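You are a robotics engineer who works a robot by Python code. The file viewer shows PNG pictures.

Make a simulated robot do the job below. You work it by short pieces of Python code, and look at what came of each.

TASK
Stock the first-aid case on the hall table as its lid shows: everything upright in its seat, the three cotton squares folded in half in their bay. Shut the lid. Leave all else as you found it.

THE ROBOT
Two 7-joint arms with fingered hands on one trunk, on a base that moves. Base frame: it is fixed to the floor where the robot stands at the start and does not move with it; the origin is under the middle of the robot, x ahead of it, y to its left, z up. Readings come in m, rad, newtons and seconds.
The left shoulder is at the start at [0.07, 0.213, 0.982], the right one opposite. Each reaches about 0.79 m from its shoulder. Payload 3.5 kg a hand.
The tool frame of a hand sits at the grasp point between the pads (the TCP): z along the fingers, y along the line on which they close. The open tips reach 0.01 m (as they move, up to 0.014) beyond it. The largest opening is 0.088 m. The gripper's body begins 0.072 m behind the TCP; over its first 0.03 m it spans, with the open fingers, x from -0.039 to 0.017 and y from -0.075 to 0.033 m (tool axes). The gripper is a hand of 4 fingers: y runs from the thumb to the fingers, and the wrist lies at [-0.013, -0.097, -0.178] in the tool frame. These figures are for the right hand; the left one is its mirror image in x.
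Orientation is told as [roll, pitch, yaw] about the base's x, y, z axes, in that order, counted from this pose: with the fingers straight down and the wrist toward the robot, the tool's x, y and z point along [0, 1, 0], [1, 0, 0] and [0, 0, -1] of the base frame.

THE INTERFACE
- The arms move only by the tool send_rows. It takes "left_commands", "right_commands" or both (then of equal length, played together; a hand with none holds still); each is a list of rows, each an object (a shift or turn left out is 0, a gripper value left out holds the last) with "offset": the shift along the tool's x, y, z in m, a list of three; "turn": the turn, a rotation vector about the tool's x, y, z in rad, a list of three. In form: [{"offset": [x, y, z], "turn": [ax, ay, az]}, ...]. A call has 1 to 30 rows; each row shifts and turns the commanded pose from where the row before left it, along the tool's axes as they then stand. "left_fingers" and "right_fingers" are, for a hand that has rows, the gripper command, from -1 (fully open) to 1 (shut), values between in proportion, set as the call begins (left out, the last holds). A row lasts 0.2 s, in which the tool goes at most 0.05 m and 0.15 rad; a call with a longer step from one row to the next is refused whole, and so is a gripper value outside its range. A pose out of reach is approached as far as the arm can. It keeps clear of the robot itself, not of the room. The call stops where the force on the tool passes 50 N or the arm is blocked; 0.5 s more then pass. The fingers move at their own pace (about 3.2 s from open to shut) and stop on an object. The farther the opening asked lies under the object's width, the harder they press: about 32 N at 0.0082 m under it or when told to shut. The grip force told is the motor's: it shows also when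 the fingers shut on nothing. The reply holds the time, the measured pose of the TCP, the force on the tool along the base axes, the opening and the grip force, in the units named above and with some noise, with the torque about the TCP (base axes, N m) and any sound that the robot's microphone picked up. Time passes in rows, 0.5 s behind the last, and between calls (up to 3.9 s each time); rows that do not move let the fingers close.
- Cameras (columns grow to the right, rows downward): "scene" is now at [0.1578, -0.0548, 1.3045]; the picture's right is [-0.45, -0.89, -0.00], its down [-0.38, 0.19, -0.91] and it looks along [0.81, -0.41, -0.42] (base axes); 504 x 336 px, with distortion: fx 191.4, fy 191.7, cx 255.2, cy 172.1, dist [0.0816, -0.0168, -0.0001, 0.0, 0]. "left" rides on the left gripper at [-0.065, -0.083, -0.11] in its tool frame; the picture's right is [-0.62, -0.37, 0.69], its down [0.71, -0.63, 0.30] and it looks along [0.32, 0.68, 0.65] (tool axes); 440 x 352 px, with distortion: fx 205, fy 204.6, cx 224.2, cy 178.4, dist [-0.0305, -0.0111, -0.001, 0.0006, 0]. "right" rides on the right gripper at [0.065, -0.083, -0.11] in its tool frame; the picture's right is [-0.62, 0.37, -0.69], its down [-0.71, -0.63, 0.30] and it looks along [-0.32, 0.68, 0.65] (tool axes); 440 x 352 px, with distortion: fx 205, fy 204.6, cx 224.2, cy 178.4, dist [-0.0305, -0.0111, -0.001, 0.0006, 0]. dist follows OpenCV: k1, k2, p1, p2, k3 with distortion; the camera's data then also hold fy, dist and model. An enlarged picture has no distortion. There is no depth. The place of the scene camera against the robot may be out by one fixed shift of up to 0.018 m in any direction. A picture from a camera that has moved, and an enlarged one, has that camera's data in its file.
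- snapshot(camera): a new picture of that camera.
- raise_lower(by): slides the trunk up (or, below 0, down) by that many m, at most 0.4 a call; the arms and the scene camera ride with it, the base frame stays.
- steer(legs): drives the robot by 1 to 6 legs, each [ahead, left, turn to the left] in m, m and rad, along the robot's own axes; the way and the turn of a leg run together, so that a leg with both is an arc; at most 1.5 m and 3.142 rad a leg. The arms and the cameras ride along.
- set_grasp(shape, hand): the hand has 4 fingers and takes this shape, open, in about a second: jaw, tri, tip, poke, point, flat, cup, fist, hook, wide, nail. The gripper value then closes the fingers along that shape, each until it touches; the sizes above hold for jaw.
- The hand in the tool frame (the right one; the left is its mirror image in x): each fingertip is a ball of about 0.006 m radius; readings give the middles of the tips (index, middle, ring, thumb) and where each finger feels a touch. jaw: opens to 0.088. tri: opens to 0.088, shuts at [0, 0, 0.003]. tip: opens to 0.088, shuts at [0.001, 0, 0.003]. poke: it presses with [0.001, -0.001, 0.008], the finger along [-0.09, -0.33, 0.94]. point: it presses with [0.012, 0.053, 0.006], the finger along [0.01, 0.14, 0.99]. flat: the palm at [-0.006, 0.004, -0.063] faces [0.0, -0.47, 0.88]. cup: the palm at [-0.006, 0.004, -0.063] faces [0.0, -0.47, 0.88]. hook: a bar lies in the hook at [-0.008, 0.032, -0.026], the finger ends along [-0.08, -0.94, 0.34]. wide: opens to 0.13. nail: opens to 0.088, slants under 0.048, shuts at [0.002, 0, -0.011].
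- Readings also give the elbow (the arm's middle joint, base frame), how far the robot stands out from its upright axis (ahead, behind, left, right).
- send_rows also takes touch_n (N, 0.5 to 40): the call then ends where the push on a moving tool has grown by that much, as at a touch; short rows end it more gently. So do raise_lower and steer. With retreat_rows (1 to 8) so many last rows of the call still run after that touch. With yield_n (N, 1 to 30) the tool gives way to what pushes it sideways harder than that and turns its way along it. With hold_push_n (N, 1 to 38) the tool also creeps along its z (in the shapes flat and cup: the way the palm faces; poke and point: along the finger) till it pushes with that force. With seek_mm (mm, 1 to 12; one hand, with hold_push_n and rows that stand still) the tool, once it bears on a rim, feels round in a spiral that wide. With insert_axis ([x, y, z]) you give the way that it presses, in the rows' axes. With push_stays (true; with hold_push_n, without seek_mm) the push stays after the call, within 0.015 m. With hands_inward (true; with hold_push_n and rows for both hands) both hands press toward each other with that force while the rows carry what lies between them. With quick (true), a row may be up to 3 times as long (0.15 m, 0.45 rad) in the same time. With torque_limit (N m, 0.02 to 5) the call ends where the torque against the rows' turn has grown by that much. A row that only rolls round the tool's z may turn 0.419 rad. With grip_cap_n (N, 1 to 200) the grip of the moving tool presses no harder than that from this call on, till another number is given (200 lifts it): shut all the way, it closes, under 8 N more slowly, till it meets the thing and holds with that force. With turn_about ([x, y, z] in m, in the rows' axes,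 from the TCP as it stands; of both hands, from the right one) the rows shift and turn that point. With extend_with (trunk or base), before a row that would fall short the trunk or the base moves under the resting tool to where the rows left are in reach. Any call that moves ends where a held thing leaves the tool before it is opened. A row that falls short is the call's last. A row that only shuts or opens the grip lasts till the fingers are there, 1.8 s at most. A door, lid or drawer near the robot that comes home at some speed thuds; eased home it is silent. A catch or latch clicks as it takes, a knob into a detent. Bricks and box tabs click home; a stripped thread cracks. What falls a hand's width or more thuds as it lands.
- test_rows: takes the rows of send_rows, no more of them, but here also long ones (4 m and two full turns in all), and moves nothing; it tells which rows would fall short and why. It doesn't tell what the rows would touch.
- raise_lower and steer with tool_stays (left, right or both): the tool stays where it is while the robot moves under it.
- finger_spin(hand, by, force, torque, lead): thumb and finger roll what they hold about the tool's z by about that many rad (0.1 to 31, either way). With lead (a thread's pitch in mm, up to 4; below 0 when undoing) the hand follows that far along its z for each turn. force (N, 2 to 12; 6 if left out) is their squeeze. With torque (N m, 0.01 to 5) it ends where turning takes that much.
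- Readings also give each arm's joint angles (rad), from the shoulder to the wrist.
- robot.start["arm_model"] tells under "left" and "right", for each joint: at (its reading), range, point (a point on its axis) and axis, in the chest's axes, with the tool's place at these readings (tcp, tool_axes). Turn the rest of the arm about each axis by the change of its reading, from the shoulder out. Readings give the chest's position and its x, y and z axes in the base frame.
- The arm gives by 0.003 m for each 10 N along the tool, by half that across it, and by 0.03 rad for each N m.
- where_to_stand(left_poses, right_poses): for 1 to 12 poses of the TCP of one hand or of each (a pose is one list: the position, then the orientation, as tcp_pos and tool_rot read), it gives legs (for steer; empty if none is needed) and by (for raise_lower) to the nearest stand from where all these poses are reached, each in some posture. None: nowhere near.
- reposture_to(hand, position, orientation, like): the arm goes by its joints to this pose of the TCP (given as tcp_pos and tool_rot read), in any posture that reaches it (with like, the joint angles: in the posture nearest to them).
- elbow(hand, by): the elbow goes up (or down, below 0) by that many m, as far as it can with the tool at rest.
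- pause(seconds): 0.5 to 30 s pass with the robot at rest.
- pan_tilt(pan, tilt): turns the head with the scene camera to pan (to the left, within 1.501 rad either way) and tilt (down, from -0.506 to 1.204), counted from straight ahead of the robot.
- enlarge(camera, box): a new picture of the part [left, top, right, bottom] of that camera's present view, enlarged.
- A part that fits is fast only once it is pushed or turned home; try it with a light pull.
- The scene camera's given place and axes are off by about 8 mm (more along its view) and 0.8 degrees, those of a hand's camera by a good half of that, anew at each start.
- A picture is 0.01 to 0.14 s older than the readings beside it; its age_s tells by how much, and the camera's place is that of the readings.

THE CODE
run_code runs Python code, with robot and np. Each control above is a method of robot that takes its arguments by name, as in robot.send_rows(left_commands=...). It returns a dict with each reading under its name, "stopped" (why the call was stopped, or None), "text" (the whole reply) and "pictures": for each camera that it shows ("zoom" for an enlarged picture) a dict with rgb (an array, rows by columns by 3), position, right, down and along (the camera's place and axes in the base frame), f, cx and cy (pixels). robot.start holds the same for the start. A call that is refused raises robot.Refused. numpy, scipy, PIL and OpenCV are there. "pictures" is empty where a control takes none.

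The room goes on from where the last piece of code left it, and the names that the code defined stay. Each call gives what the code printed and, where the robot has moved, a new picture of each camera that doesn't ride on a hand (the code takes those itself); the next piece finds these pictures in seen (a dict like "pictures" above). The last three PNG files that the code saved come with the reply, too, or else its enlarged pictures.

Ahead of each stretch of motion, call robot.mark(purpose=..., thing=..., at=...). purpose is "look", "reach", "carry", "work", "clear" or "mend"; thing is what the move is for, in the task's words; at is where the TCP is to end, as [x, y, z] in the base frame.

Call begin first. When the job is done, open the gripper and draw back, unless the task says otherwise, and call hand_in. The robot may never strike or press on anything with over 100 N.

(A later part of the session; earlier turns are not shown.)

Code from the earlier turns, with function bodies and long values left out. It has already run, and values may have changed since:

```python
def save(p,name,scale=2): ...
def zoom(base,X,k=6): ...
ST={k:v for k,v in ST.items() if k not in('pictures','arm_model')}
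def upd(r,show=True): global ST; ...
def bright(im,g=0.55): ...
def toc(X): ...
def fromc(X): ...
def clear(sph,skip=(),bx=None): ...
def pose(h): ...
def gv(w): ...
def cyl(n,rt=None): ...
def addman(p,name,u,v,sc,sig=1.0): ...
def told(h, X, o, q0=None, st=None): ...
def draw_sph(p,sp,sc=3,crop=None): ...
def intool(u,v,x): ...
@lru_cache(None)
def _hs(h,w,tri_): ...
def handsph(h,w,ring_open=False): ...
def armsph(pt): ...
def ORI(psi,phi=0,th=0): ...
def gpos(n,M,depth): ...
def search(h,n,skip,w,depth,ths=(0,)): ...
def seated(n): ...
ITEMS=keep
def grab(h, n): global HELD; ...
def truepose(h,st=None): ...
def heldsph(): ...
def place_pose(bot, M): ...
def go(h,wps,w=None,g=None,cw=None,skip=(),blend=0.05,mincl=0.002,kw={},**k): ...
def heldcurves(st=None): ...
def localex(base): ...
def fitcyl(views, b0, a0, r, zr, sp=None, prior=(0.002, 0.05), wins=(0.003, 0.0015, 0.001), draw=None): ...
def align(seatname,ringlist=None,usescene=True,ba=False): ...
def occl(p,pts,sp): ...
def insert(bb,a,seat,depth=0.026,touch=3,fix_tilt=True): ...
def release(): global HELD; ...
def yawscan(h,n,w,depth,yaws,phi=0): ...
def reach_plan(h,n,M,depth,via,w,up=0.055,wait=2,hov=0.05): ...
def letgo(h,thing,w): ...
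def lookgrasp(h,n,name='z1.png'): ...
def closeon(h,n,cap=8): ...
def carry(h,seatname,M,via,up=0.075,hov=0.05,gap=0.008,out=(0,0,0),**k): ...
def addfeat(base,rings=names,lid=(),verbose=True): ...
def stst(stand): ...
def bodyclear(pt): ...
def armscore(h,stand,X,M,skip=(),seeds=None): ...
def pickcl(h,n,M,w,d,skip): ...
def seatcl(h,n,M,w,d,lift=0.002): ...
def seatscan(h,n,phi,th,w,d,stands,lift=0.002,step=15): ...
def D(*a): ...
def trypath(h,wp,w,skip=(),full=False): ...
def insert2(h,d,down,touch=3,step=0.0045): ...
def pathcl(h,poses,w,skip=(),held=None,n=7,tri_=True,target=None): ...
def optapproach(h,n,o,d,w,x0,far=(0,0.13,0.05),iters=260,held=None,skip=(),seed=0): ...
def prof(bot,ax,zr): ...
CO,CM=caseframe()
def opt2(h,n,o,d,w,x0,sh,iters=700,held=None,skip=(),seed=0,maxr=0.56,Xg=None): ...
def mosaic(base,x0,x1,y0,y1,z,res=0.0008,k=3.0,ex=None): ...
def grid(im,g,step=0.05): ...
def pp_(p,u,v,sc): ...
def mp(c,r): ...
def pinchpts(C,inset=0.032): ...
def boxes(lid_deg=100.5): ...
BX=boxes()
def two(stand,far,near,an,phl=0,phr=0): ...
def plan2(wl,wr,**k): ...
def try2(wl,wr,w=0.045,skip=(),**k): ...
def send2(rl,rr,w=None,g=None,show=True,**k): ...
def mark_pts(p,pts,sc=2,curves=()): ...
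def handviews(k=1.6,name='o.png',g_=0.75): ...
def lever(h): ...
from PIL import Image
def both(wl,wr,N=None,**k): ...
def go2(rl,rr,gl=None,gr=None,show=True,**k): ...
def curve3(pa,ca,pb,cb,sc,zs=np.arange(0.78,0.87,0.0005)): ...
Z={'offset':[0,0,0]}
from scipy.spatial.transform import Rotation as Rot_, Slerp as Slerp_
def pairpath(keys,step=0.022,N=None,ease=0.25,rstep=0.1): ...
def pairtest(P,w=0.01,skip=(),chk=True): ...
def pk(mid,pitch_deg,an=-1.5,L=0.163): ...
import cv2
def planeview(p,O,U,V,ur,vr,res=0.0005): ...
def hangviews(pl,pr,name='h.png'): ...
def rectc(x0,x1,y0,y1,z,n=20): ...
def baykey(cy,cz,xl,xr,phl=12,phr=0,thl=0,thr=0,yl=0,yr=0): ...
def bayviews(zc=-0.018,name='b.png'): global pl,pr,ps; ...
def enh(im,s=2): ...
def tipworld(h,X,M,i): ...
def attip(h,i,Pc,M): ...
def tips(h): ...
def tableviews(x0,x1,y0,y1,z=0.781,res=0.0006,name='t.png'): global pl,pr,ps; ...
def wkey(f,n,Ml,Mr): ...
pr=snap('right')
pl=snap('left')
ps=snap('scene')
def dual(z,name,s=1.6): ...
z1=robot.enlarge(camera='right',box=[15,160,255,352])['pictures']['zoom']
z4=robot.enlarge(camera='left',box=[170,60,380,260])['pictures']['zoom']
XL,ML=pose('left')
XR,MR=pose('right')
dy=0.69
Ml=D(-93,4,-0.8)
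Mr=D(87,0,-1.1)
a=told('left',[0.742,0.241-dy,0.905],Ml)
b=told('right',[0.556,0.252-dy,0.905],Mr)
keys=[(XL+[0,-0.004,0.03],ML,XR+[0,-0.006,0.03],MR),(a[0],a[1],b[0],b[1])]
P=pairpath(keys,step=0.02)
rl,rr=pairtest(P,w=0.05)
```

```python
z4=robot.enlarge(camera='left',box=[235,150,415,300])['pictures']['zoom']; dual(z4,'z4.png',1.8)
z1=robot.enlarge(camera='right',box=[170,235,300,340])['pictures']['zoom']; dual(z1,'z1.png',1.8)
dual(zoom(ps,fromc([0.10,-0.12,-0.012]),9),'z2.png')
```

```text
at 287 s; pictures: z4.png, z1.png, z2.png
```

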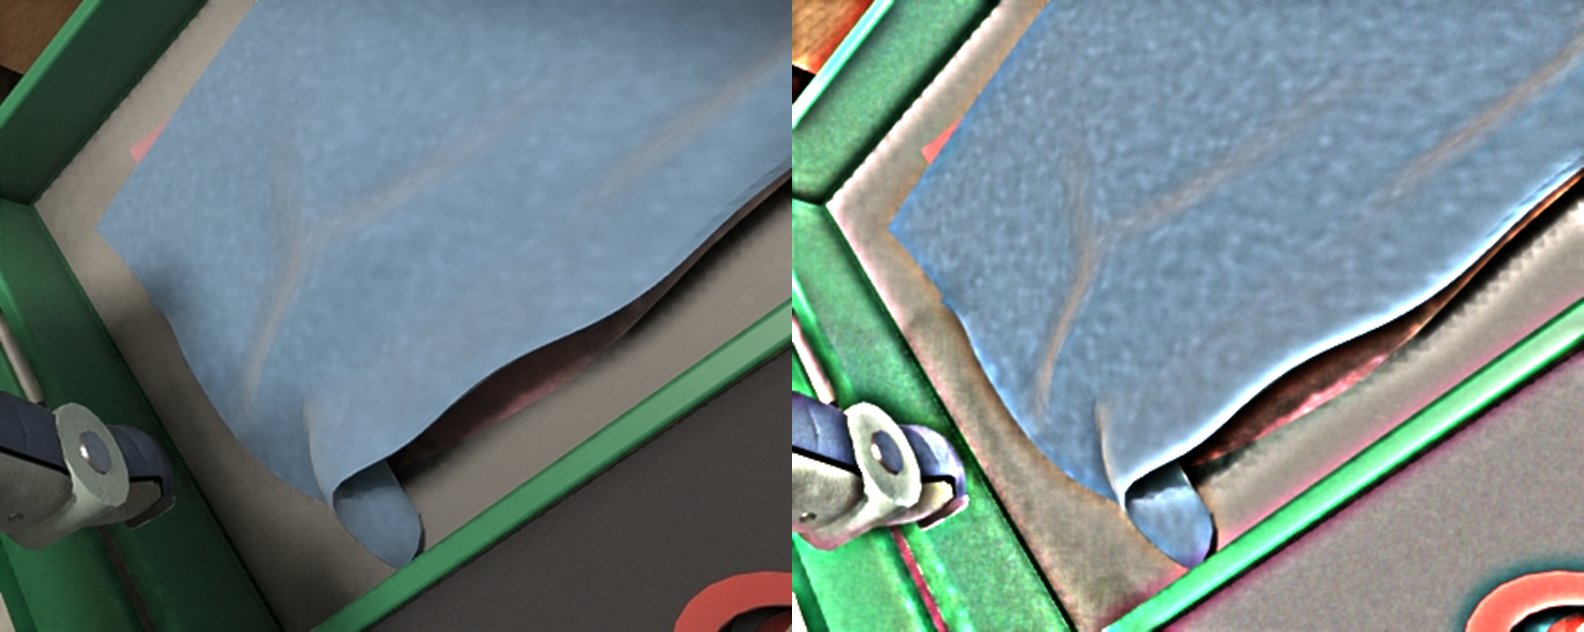

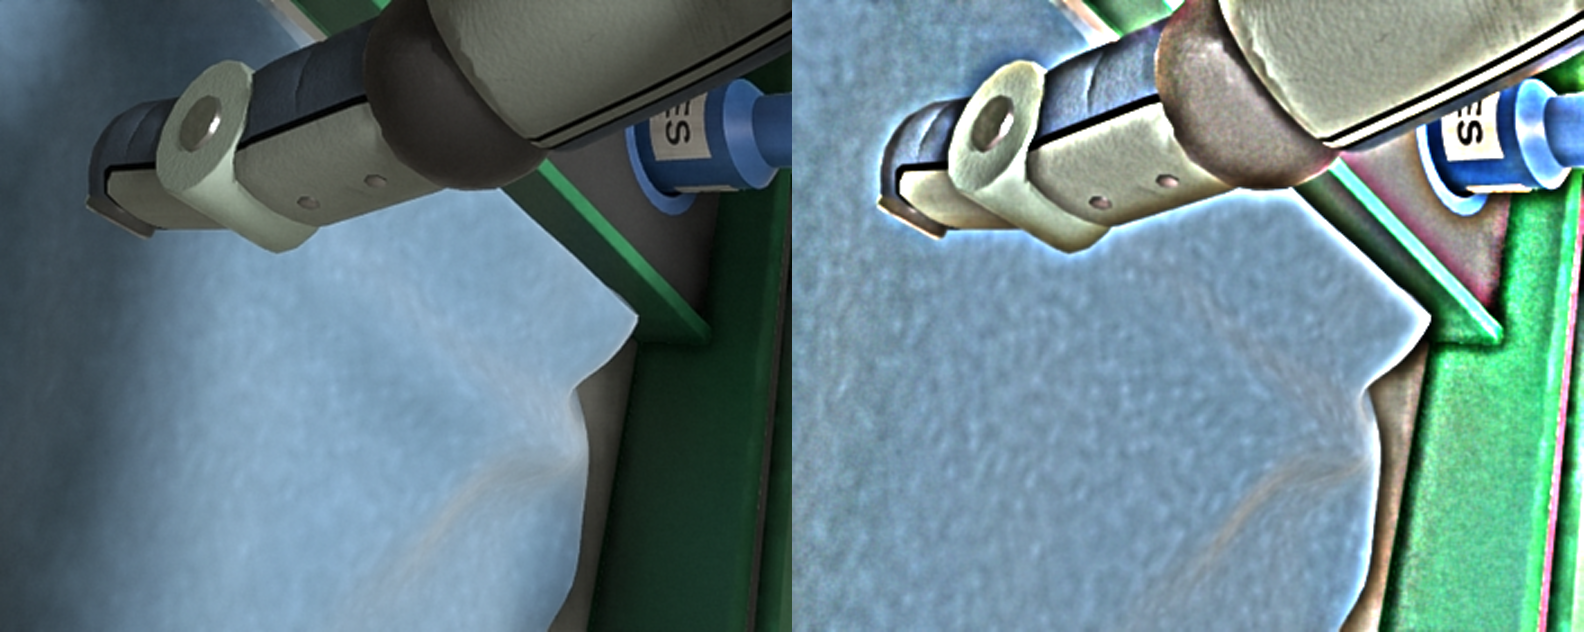

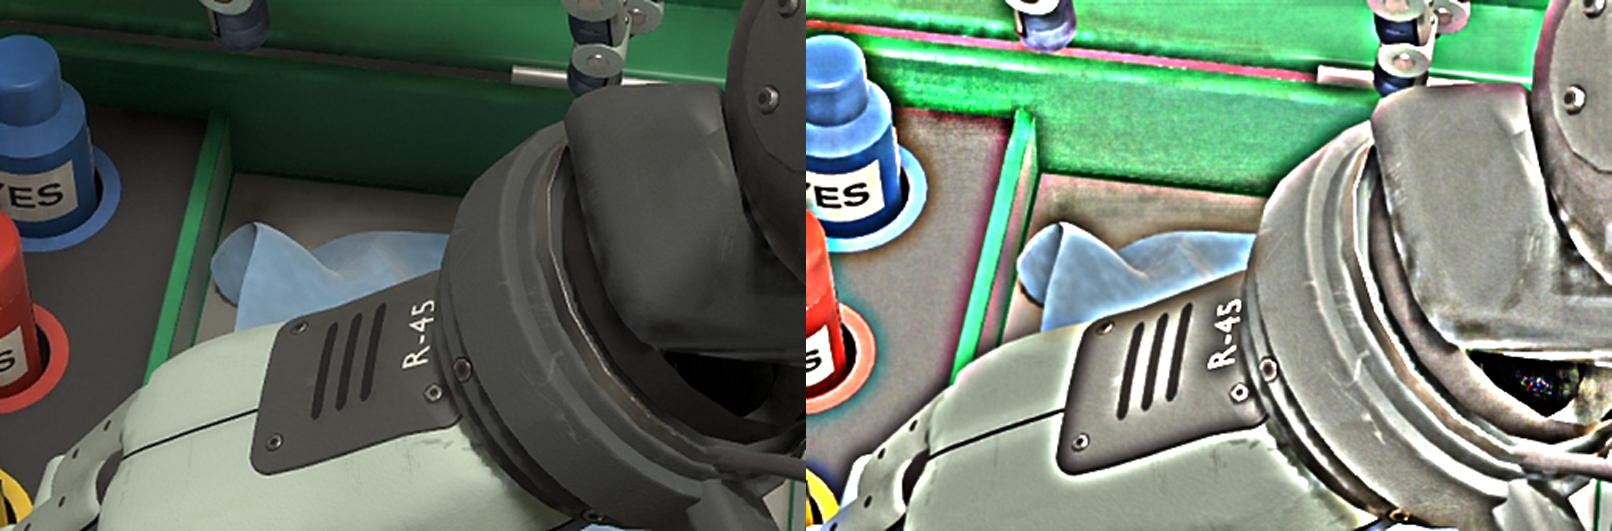

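```python
z=zoom(ps,fromc([0,-0.08,0.01]),2.7)
O=fromc([0,0,0.020]); U=-CM[:,1]; V=CM[:,0]
ims=[planeview(p,O,U,V,(-0.11,0.28),(-0.18,0.18),0.0006) for p in (z,pr)]
for im in ims:
    for (x0,x1,y0,y1) in [(-0.145,0.145,-0.243,0.078)]:
        cv2.rectangle(im,(int((-y1+0.11)/0.0006),int((0.18-x1)/0.0006)),(int((-y0+0.11)/0.0006),int((0.18-x0)/0.0006)),(255,0,255),1)
Image.fromarray(bright(np.hstack(ims),0.8)).save('b.png')
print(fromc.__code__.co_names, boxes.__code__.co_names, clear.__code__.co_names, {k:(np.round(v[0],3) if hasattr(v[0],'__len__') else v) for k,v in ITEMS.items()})
```

```text
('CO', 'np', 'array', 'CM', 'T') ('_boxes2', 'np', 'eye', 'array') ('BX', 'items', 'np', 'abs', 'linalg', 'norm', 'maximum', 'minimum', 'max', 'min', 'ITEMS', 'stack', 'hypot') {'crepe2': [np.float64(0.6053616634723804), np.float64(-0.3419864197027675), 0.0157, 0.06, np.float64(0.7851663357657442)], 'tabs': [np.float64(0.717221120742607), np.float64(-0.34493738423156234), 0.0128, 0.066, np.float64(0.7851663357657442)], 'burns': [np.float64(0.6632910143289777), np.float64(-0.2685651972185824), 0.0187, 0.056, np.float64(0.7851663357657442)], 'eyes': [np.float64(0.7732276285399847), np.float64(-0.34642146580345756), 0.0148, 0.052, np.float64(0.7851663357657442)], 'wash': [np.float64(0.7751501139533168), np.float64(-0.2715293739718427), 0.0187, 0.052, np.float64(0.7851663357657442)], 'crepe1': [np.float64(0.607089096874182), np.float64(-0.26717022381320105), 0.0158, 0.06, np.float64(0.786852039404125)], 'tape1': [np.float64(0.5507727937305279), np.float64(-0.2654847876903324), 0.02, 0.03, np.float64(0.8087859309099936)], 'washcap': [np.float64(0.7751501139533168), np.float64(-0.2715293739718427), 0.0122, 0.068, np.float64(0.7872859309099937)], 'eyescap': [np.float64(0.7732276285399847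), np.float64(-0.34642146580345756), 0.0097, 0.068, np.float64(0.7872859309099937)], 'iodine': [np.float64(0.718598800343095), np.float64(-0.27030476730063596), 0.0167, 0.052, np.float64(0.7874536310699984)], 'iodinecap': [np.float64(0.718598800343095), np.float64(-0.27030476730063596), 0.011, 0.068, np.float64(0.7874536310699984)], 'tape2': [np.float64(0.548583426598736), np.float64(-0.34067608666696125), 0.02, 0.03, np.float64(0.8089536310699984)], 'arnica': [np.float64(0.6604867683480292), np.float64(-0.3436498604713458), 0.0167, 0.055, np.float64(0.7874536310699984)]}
at 287 s; pictures: b.png
```

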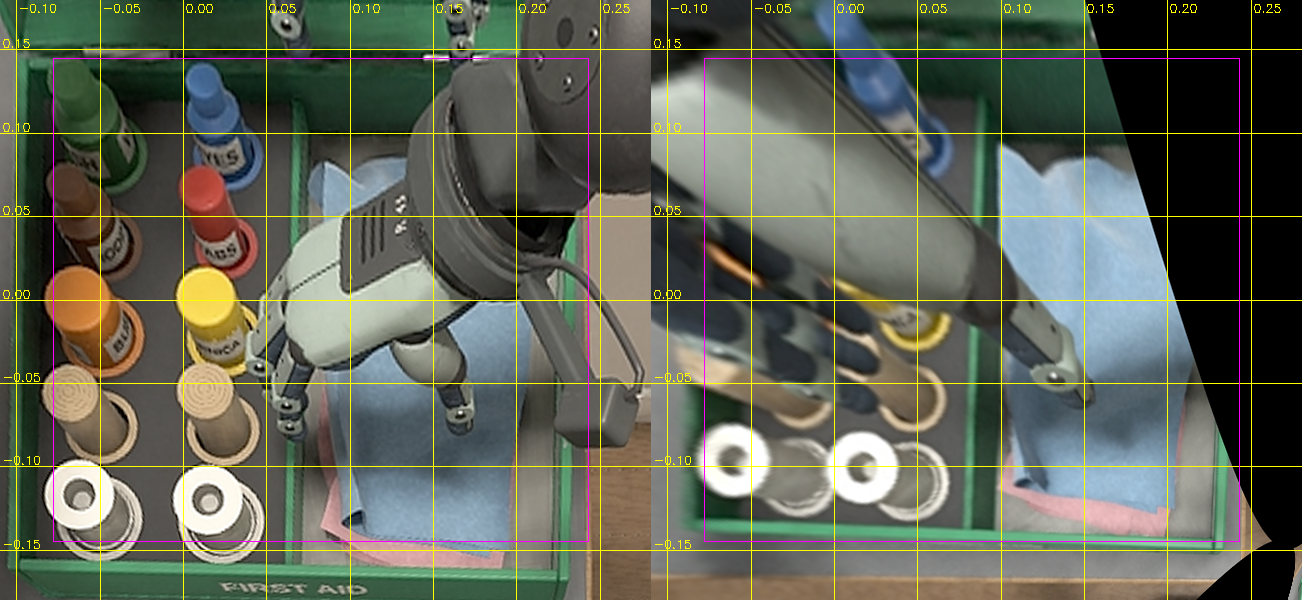

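```python
def movecase(d,deg):
    global CO,CM,BX
    old={k:toc(np.array([v[0],v[1],0.8])) for k,v in ITEMS.items()}
    CO=CO+CM@np.array(d); CM=CM@Rot_.from_euler('z',deg,degrees=True).as_matrix()
    for k,v in ITEMS.items():
        p=fromc(old[k]); v[0],v[1]=p[0],p[1]
    BX=boxes()
print(BX['cR'])
movecase([0.0014,0.0068,0],-1.4)
print(BX['cR'],CO,np.degrees(np.arctan2(CM[1,0],CM[0,0])))
robot.mark(purpose='reach',thing='white cotton square',at=[0.556,0.252,0.79])
r=robot.steer(legs=[[0,0.69,0]]); upd(r,False)
print(r['stopped'],r['robot x, y, heading'],truepose('left')[0],truepose('right')[0])
tableviews(0.48,0.81,0.09,0.41)
```

```text
(array([ 0.6549, -0.5522,  0.804 ]), array([[ 0.9996,  0.0272,  0.    ],
       [-0.0272,  0.9996,  0.    ],
       [ 0.    , -0.    ,  1.    ]]), array([0.151, 0.003, 0.025]))
(array([ 0.6504, -0.5452,  0.804 ]), array([[ 0.9987,  0.0517,  0.    ],
       [-0.0517,  0.9987,  0.    ],
       [ 0.    ,  0.    ,  1.    ]]), array([0.151, 0.003, 0.025])) [ 0.6631 -0.2995  0.809 ] -2.9609272205678367
None [0.1427, 0.2123, 0.001] [0.7429 0.2388 0.9048] [0.5576 0.2515 0.9038]
at 291 s; pictures: scene, t.png, o.png
```

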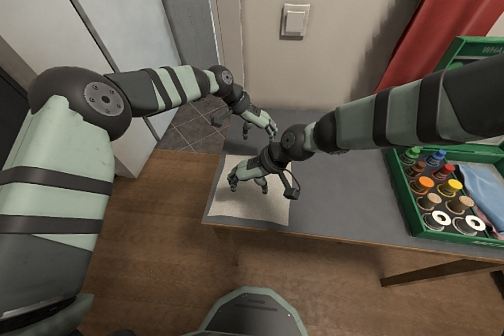

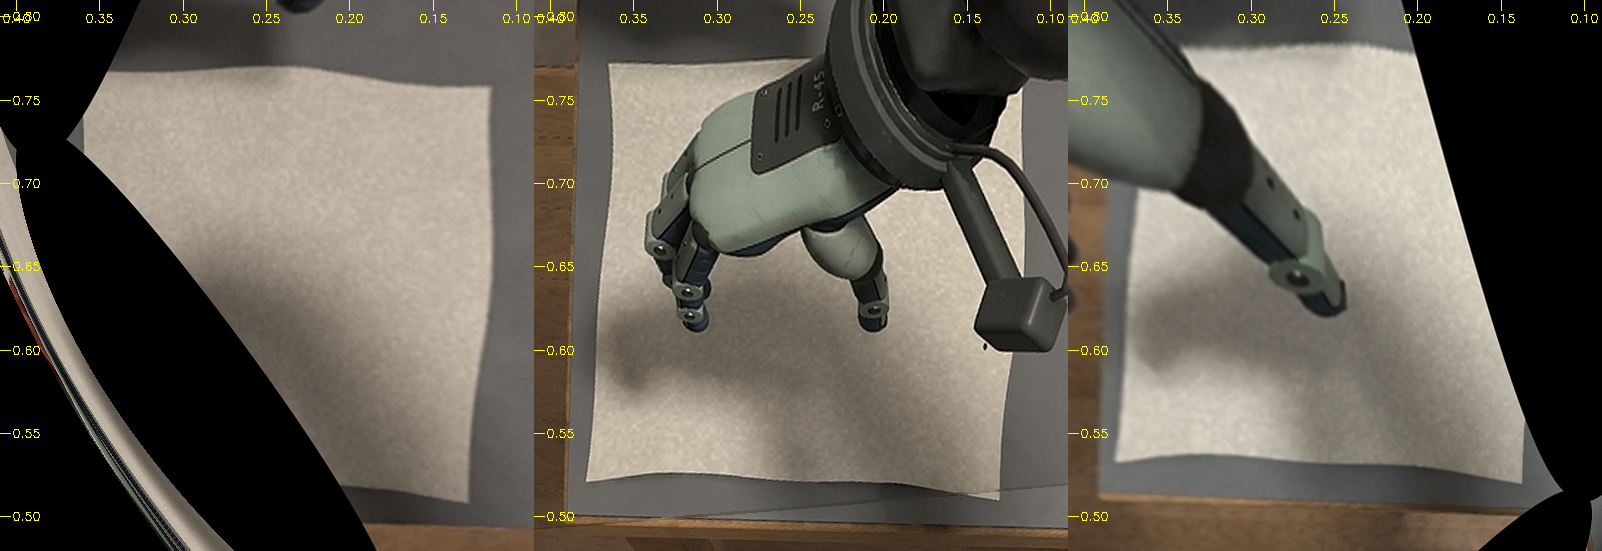

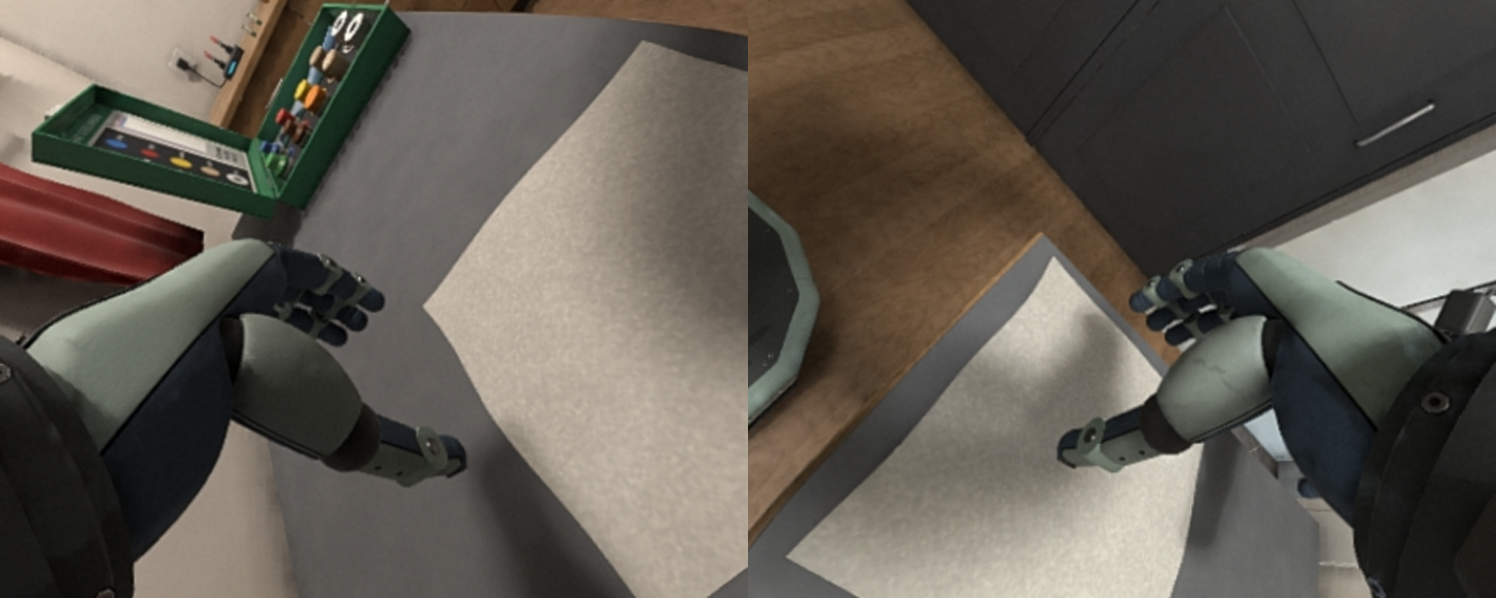

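```python
Ml=D(-94,4,-0.75); Mr=D(86,0,-1.0)
a=told('left',[0.739,0.231,0.7905],Ml); b=told('right',[0.556,0.252,0.7935],Mr)
P=pairpath([(a[0],a[1],b[0],b[1])],step=0.022); rl,rr=pairtest(P,w=0.07)
robot.mark(purpose='reach',thing='white cotton square',at=[float(v) for v in b[0]])
r=go2(rl,rr); m0=(np.array(ST['left_moment']),np.array(ST['right_moment'])); print(m0)
r=go2([Z]*4,[Z]*4,hold_push_n=6)
print(lever('left'),lever('right'),ST['left_moment'],ST['right_moment'])
for h in ('left','right'):
    X,M=truepose(h); print(h,np.round(X,4),[np.round(tipworld(h,X,M,i),4) for i in range(4)])
tableviews(0.48,0.81,0.09,0.41)
```

```text
rows 7 spacing [0.18   0.1796 0.1787 0.1779 0.1778] max step 0.022
['every row is in reach']
7 rows; ik err 0.0 q [ 1.75  0.06  0.43  0.92 -0.33 -0.79 -1.4 ] elbow [0.51 0.43 1.11] [('table', -1, 6), ('frame', 263, 0), ('wall', 281, 0), ('switch', 288, 0), ('cL', 400, 6), ('towel', 405, 5)]
7 rows; ik err 0.0 q [ 2.05  0.13  0.6   1.87 -0.06 -0.11 -1.34] elbow [ 0.49 -0.02  1.2 ] [('table', 5, 6), ('cL', 317, 6), ('cF', 317, 6), ('tape1', 333, 6), ('foam', 334, 6), ('crepe1', 340, 6)]
t 292.9 stopped None
  left [0.737  0.2318 0.7878] [ 0.061 -0.016 -1.642] F [-1.   0.4 -0.5] w 0.0679 g 0.0
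  right [0.5596 0.2491 0.7931] [-0.004 -0.01   1.494] F [ 0.4 -0.4  0.2] w 0.0707 g 0.0
(array([-0.08, -0.12,  0.07]), array([0.04, 0.06, 0.02]))
t 294.2 stopped None
  left [0.7375 0.2314 0.7858] [ 0.066 -0.007 -1.641] F [-1.6 -0.3  7.8] w 0.0713 g 0.1
  right [0.5605 0.2495 0.7905] [-0.009 -0.011  1.494] F [ 0.6 -0.9  6.6] w 0.0694 g 0.0
(7.9, -0.032) (6.6, -0.004) [0.24, -0.07, 0.09] [-0.03, 0.04, 0.02]
left [0.7392 0.2314 0.7881] [array([0.7309, 0.1907, 0.7855]), array([0.7462, 0.1901, 0.7861]), array([0.7591, 0.1889, 0.7888]), array([0.7428, 0.2728, 0.7844])]
right [0.556  0.2531 0.7902] [array([0.5539, 0.294 , 0.7873]), array([0.5681, 0.2923, 0.7882]), array([0.5818, 0.2926, 0.7899]), array([0.5536, 0.2104, 0.7873])]
at 294 s; pictures: scene, t.png, o.png
```

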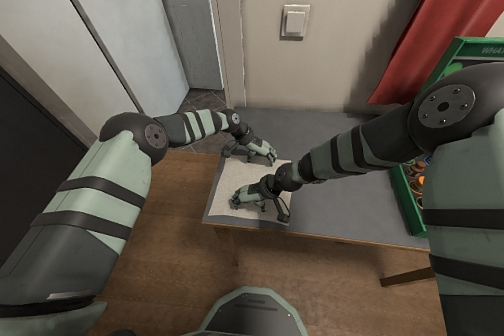

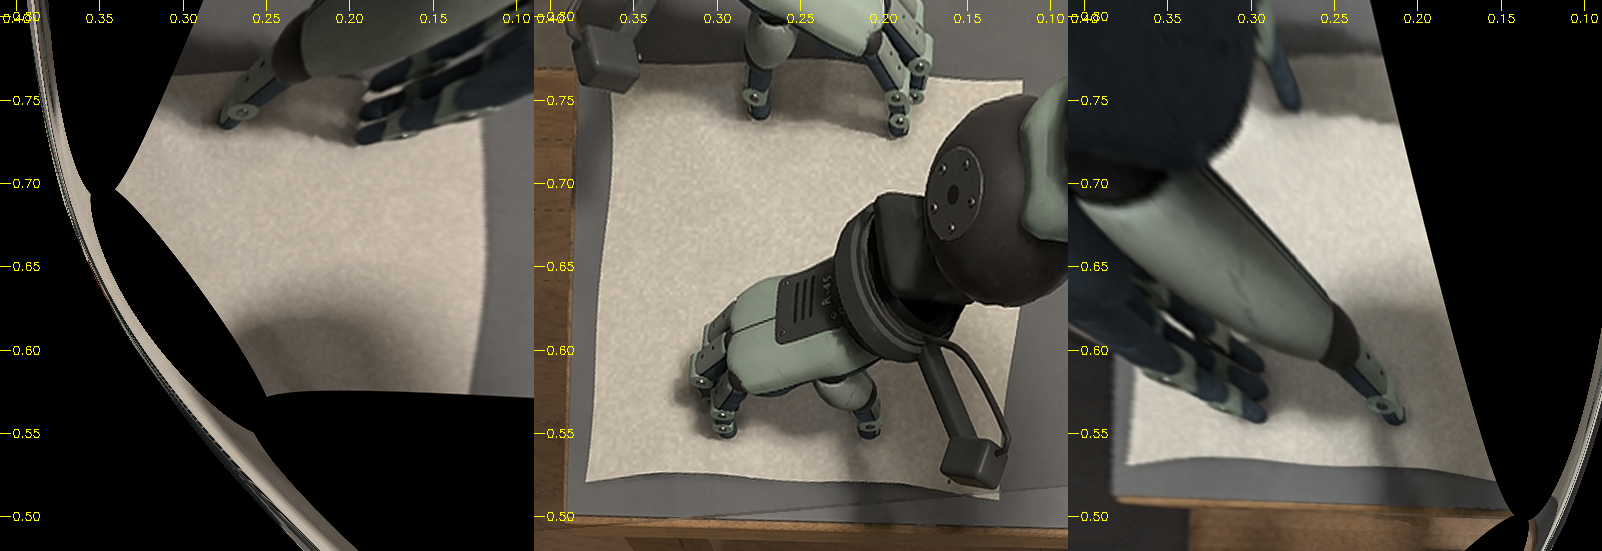

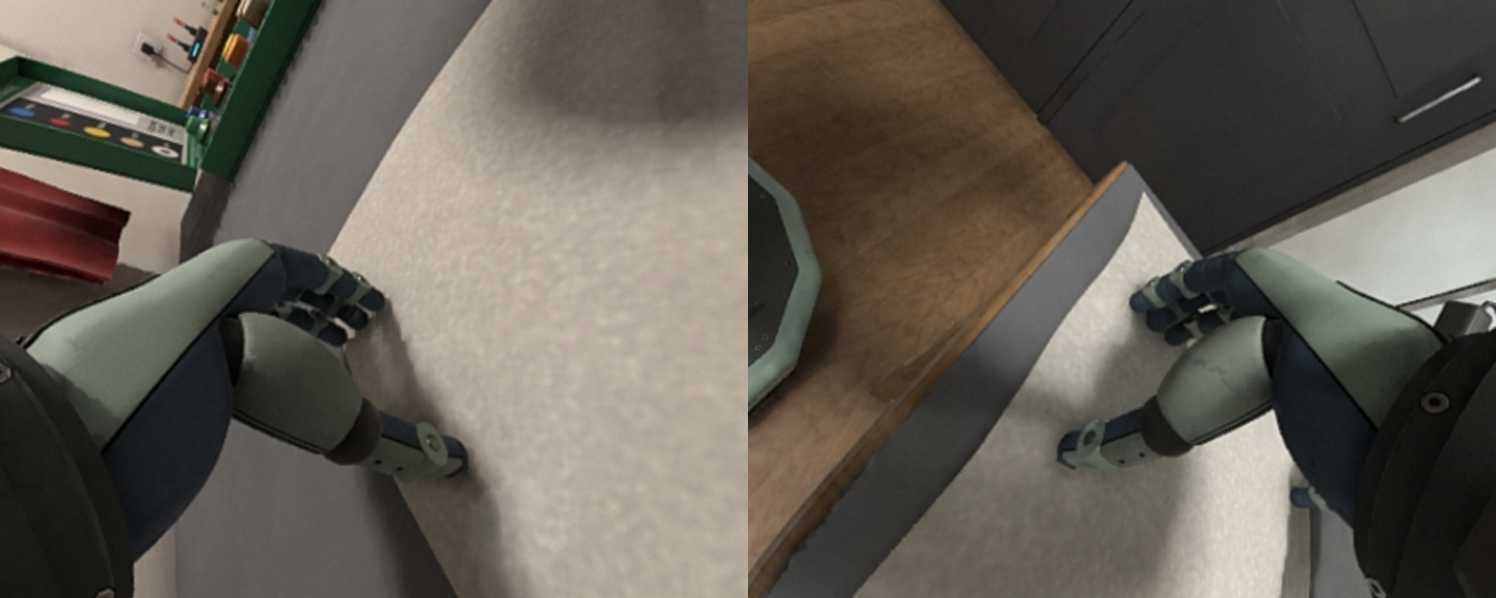

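```python
robot.mark(purpose='work',thing='white cotton square',at=[0.558,0.286,0.79])
tl={'offset':[0,0,0],'turn':[float(np.radians(0.6)),0,0]}
r=go2([tl,Z],[Z,Z],hold_push_n=6)
print(lever('left'),lever('right'),ST['left_moment'],ST['right_moment'])
for h in ('left','right'):
    X,M=truepose(h); print(h,np.round(X,4),[np.round(tipworld(h,X,M,i),4) for i in range(4)])
```

```text
t 295.1 stopped None
  left [0.7378 0.2315 0.7856] [ 0.068 -0.005 -1.641] F [-2.   0.5  5.7] w 0.0701 g 0.1
  right [0.5608 0.2484 0.7908] [-0.009 -0.012  1.494] F [ 0.8 -1.7  5.2] w 0.0694 g 0.0
(5.8, -0.007) (5.2, 0.008) [0.04, -0.06, 0.03] [0.03, 0.01, 0.01]
left [0.7395 0.2315 0.7879] [array([0.7312, 0.1908, 0.7852]), array([0.7465, 0.1902, 0.7858]), array([0.7594, 0.189 , 0.7886]), array([0.7432, 0.2729, 0.7842])]
right [0.5564 0.252  0.7905] [array([0.5542, 0.2929, 0.7877]), array([0.5678, 0.292 , 0.7883]), array([0.5821, 0.2915, 0.7902]), array([0.5534, 0.2117, 0.788 ])]
at 295 s; pictures: scene
```

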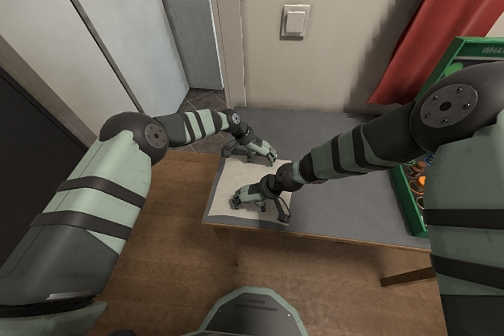

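```python
XL,ML=pose('left'); XR,MR=pose('right')
u=np.array([np.sin(np.radians(4)),np.cos(np.radians(4)),0])
rl=[{'offset':[float(v) for v in ML.T@(u*0.00272)]} for i in range(12)]+[Z]*1
rr=[{'offset':[float(v) for v in MR.T@(u*0.00272)]} for i in range(12)]+[Z]*1
rl[0]=dict(rl[0],turn=[float(np.radians(0.35)),0,0]); rr[0]=dict(rr[0],turn=[float(np.radians(-0.15)),0,0])
r=go2(rl,rr,gl=1,gr=1,hold_push_n=6,grip_cap_n=15)
print(lever('left'),lever('right'))
for h in ('left','right'):
    X,M=truepose(h); print(h,np.round(X,4),[np.round(tipworld(h,X,M,i),4) for i in range(4)])
tableviews(0.48,0.81,0.09,0.41)
```

```text
t 298.2 stopped None
  left [0.7406 0.2646 0.7863] [ 0.068  0.002 -1.64 ] F [-1.7 -0.1  5. ] w 0.0248 g 0.0
  right [0.5633 0.2843 0.7922] [-0.007 -0.021  1.496] F [0.9 2.6 5.9] w 0.0223 g 6.5
(5.1, 0.001) (5.8, 0.013)
left [0.7423 0.2646 0.7885] [array([0.7345, 0.2294, 0.7856]), array([0.7507, 0.2472, 0.7861]), array([0.7654, 0.2639, 0.7901]), array([0.7429, 0.272 , 0.7865])]
right [0.5584 0.2878 0.7917] [array([0.5537, 0.2906, 0.7885]), array([0.567 , 0.2892, 0.7877]), array([0.5816, 0.2857, 0.7911]), array([0.556 , 0.2509, 0.7891])]
at 299 s; pictures: scene, t.png, o.png
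```

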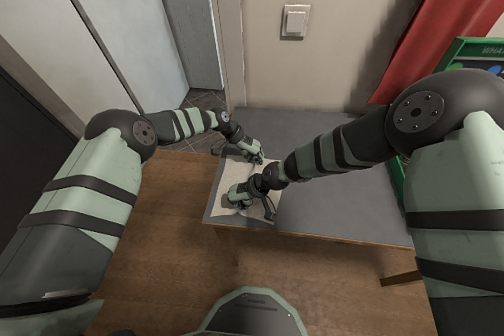

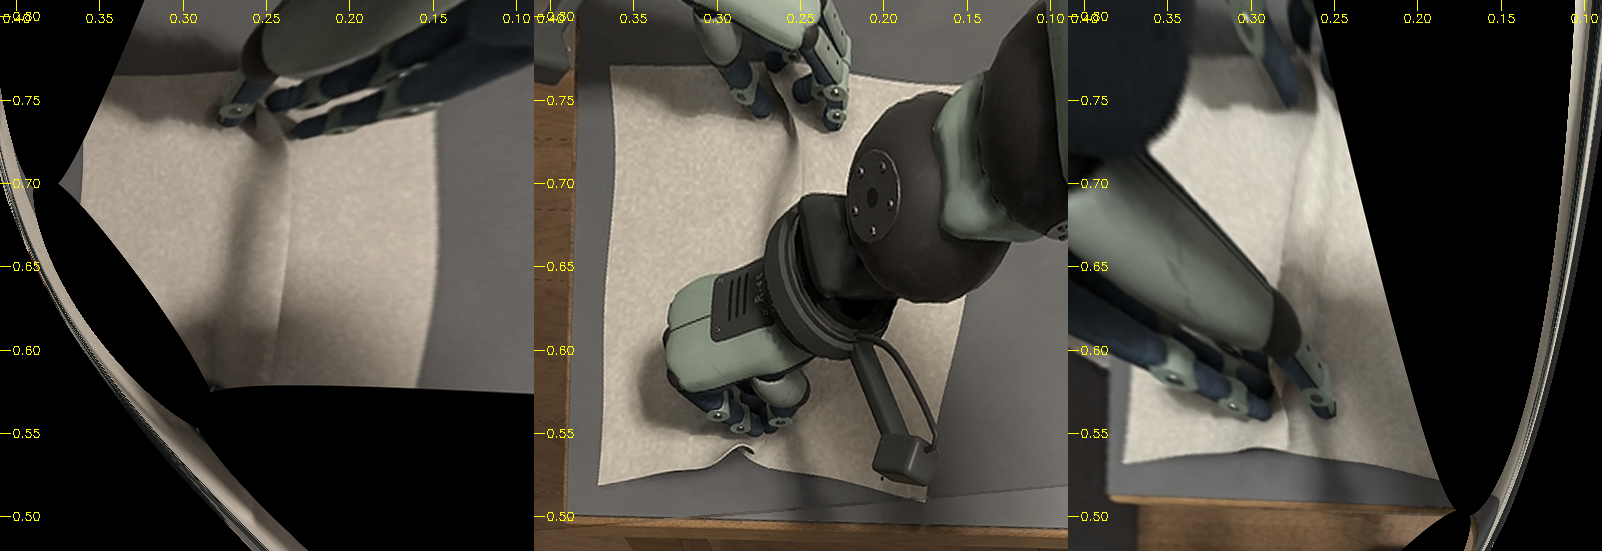

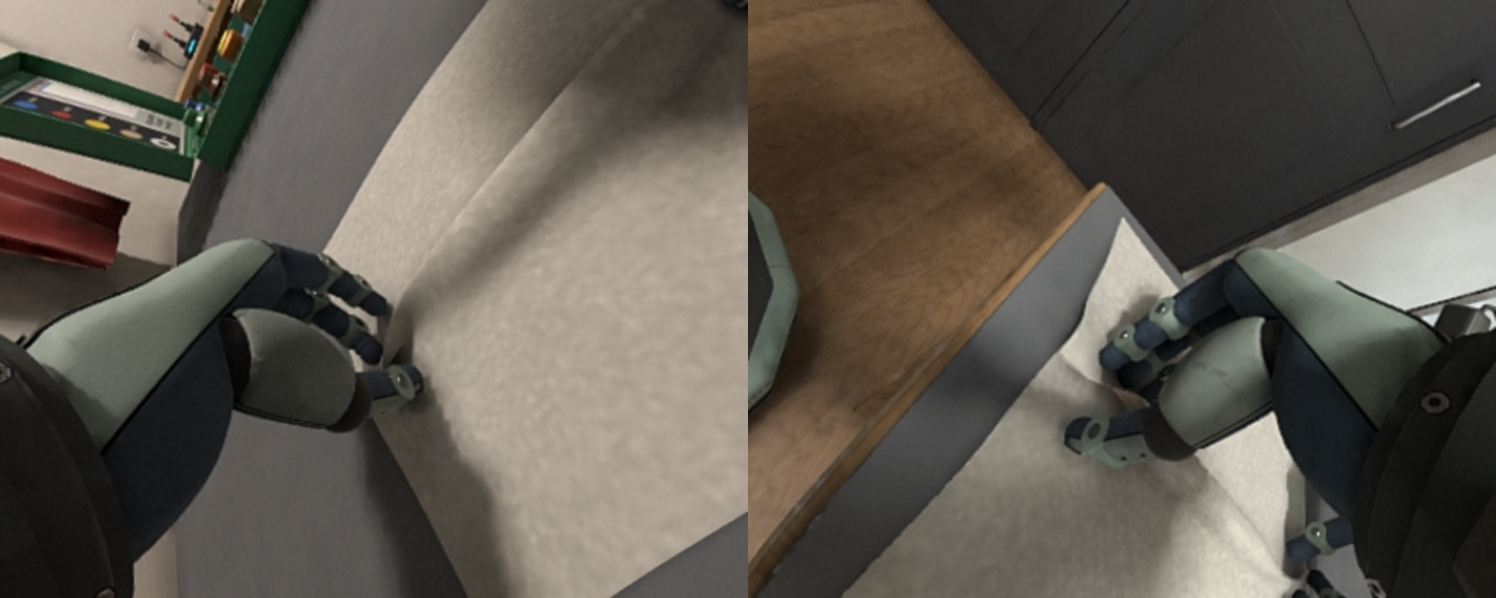

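```python
r=go2([Z]*4,[Z]*4,gl=1,gr=1,hold_push_n=3.5)
for h in ('left','right'):
    X,M=truepose(h); print(h,np.round(X,4),[np.round(tipworld(h,X,M,i),4) for i in range(4)])
print(ST['left_fingertips'],ST['right_fingertips'])
tableviews(0.48,0.81,0.09,0.41)
```

```text
t 300.1 stopped None
  left [0.7395 0.2628 0.7869] [ 0.066 -0.002 -1.642] F [-1.1 -1.1  3.8] w 0.0081 g 15.2
  right [0.5621 0.2814 0.7901] [-0.006 -0.014  1.494] F [-0.5 -1.8  3.4] w 0.0037 g 15.5
left [0.7412 0.2628 0.7891] [array([0.7343, 0.2396, 0.785 ]), array([0.7492, 0.2511, 0.7872]), array([0.7629, 0.2454, 0.7915]), array([0.7372, 0.2488, 0.7922])]
right [0.5572 0.2849 0.7896] [array([0.5526, 0.2786, 0.7907]), array([0.5644, 0.2767, 0.7896]), array([0.5803, 0.2821, 0.7899]), array([0.5571, 0.2712, 0.788 ])]
[[-0.0056, 0.0236, 0.0038], [0.0086, 0.0111, 0.0026], [0.023, 0.0158, -0.0007], [-0.0028, 0.0142, -0.0032]] [[0.0042, -0.0066, -0.0012], [-0.0077, -0.0077, -0.0001], [-0.0232, -0.0013, -0.0003], [-0.0008, -0.0137, 0.0013]]
at 300 s; pictures: scene, t.png, o.png
```

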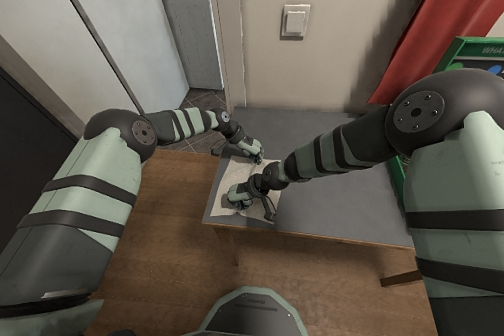

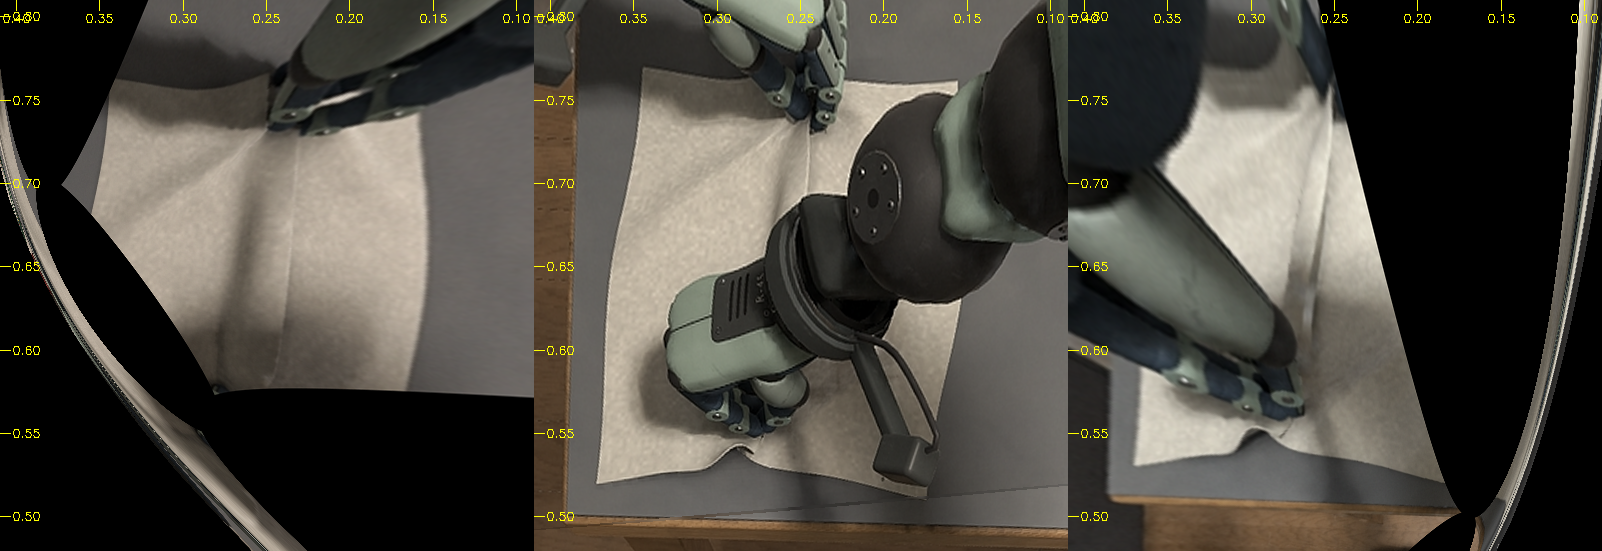

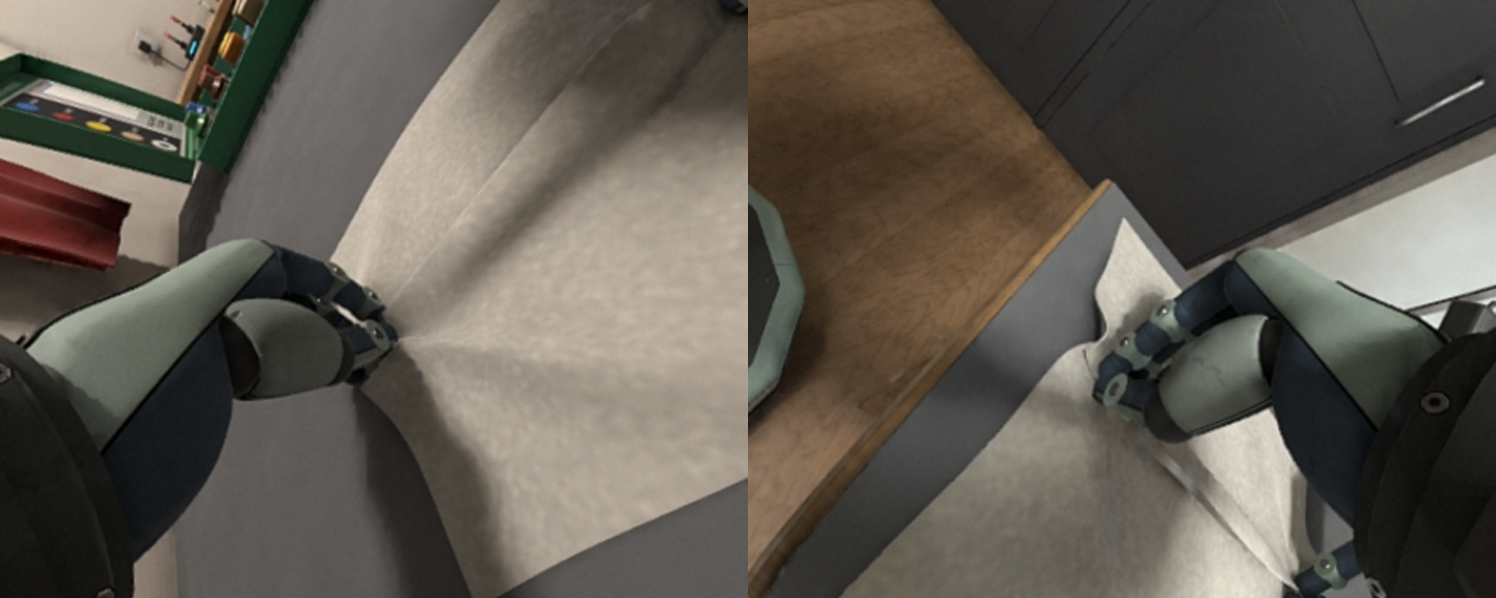

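```python
XL,ML=pose('left'); XR,MR=pose('right')
P=pairpath([(XL+[-0.001,0,0.04],ML,XR+[0.001,0,0.03],MR)],N=6); rl,rr=P[0][0],P[1][0]
robot.mark(purpose='carry',thing='white cotton square',at=[float(v) for v in XR+[0.001,0,0.03]])
r=go2(rl,rr)
print(ST['left_fingertips'],ST['right_fingertips'])
tableviews(0.48,0.81,0.09,0.41)
```

```text
t 301.7 stopped stopped in row 5 (right hand): the held thing left the tool; the commanded pose is now the measured one
  left [0.7389 0.2651 0.8185] [ 0.065  0.003 -1.64 ] F [-0.6  0.5 -1. ] w 0.0034 g 14.8
  right [0.5638 0.281  0.8139] [-0.004 -0.016  1.494] F [ 0.2 -0.3 -0.3] w 0.0 g 0.0
[[-0.0056, 0.0236, 0.0038], [0.0094, 0.0067, 0.0022], [0.0233, 0.0135, -0.0004], [-0.0024, 0.0157, -0.0029]] [[0.0051, -0.0027, 0.002], [-0.0092, -0.0023, 0.0026], [-0.0232, -0.0013, -0.0003], [0.0, -0.0121, 0.0036]]
at 302 s; pictures: scene, t.png, o.png
```

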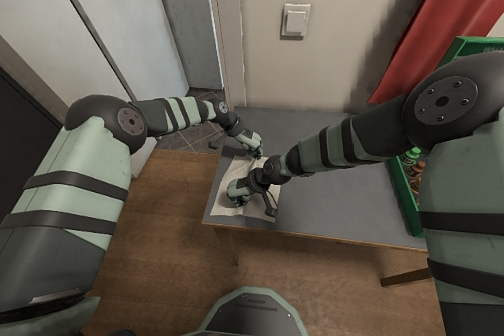

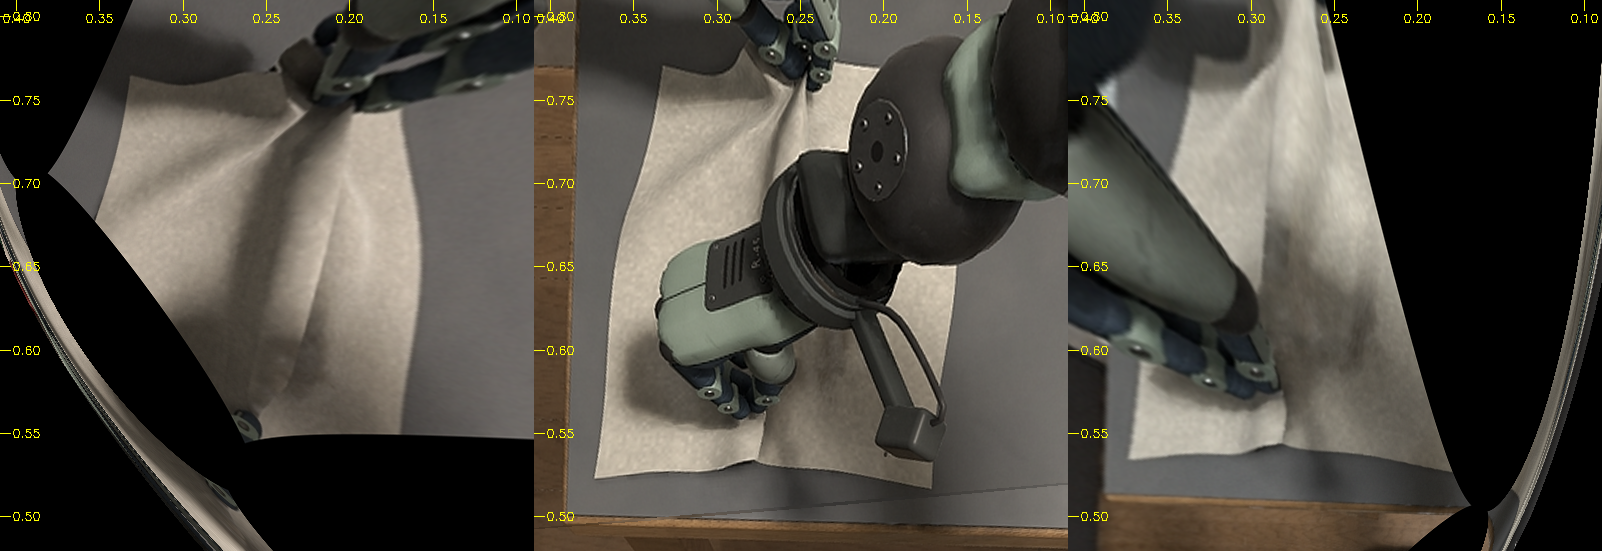

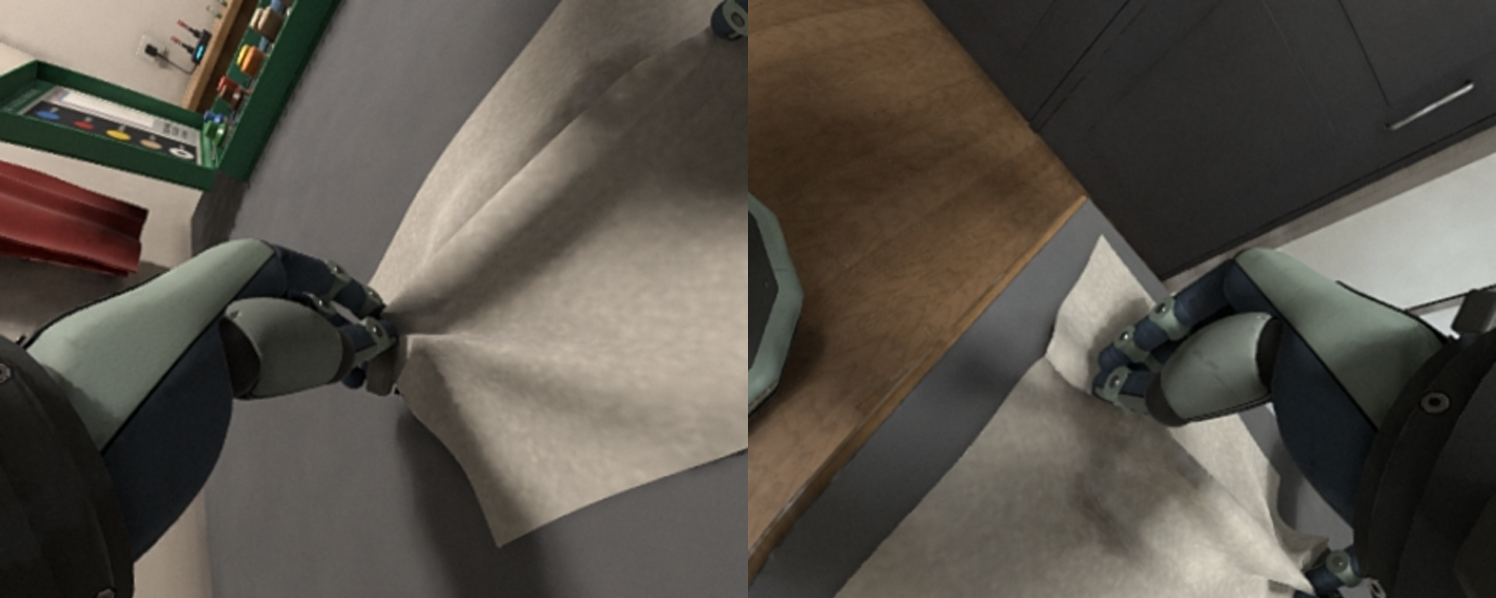

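```python
XL,ML=pose('left'); XR,MR=pose('right')
P=pairpath([(XL+[-0.003,0.003,0.04],ML,XR+[0.006,-0.008,0.006],MR)],N=7); rl,rr=P[0][0],P[1][0]
robot.mark(purpose='mend',thing='white cotton square',at=[float(v) for v in XR+[0.006,-0.008,-0.02]])
r=go2(rl,rr,gr=gv(0.05))
print(ST['left_fingertips'],ST['right_fingertips'])
tableviews(0.48,0.81,0.09,0.41)
save(pr,'r.png',2.5); save(pl,'l.png',2.5)
print(truepose('left')[0],truepose('right')[0])
```

```text
t 303.7 stopped None
  left [0.7358 0.2681 0.8582] [ 0.065  0.003 -1.642] F [-0.4  0.8 -0.8] w 0.0034 g 15.1
  right [0.5699 0.2734 0.8201] [-0.004 -0.016  1.494] F [ 0.2 -0.3 -0.3] w 0.0487 g 0.1
[[-0.0056, 0.0236, 0.0038], [0.0094, 0.0067, 0.0022], [0.0233, 0.0135, -0.0004], [-0.0024, 0.0157, -0.0029]] [[0.0049, 0.0298, 0.0026], [-0.0087, 0.0308, 0.0027], [-0.0227, 0.0314, 0.0001], [-0.0013, -0.0312, 0.0032]]
[0.7372 0.268  0.8605] [0.5652 0.2768 0.8194]
at 304 s; pictures: scene, o.png, r.png, l.png
```

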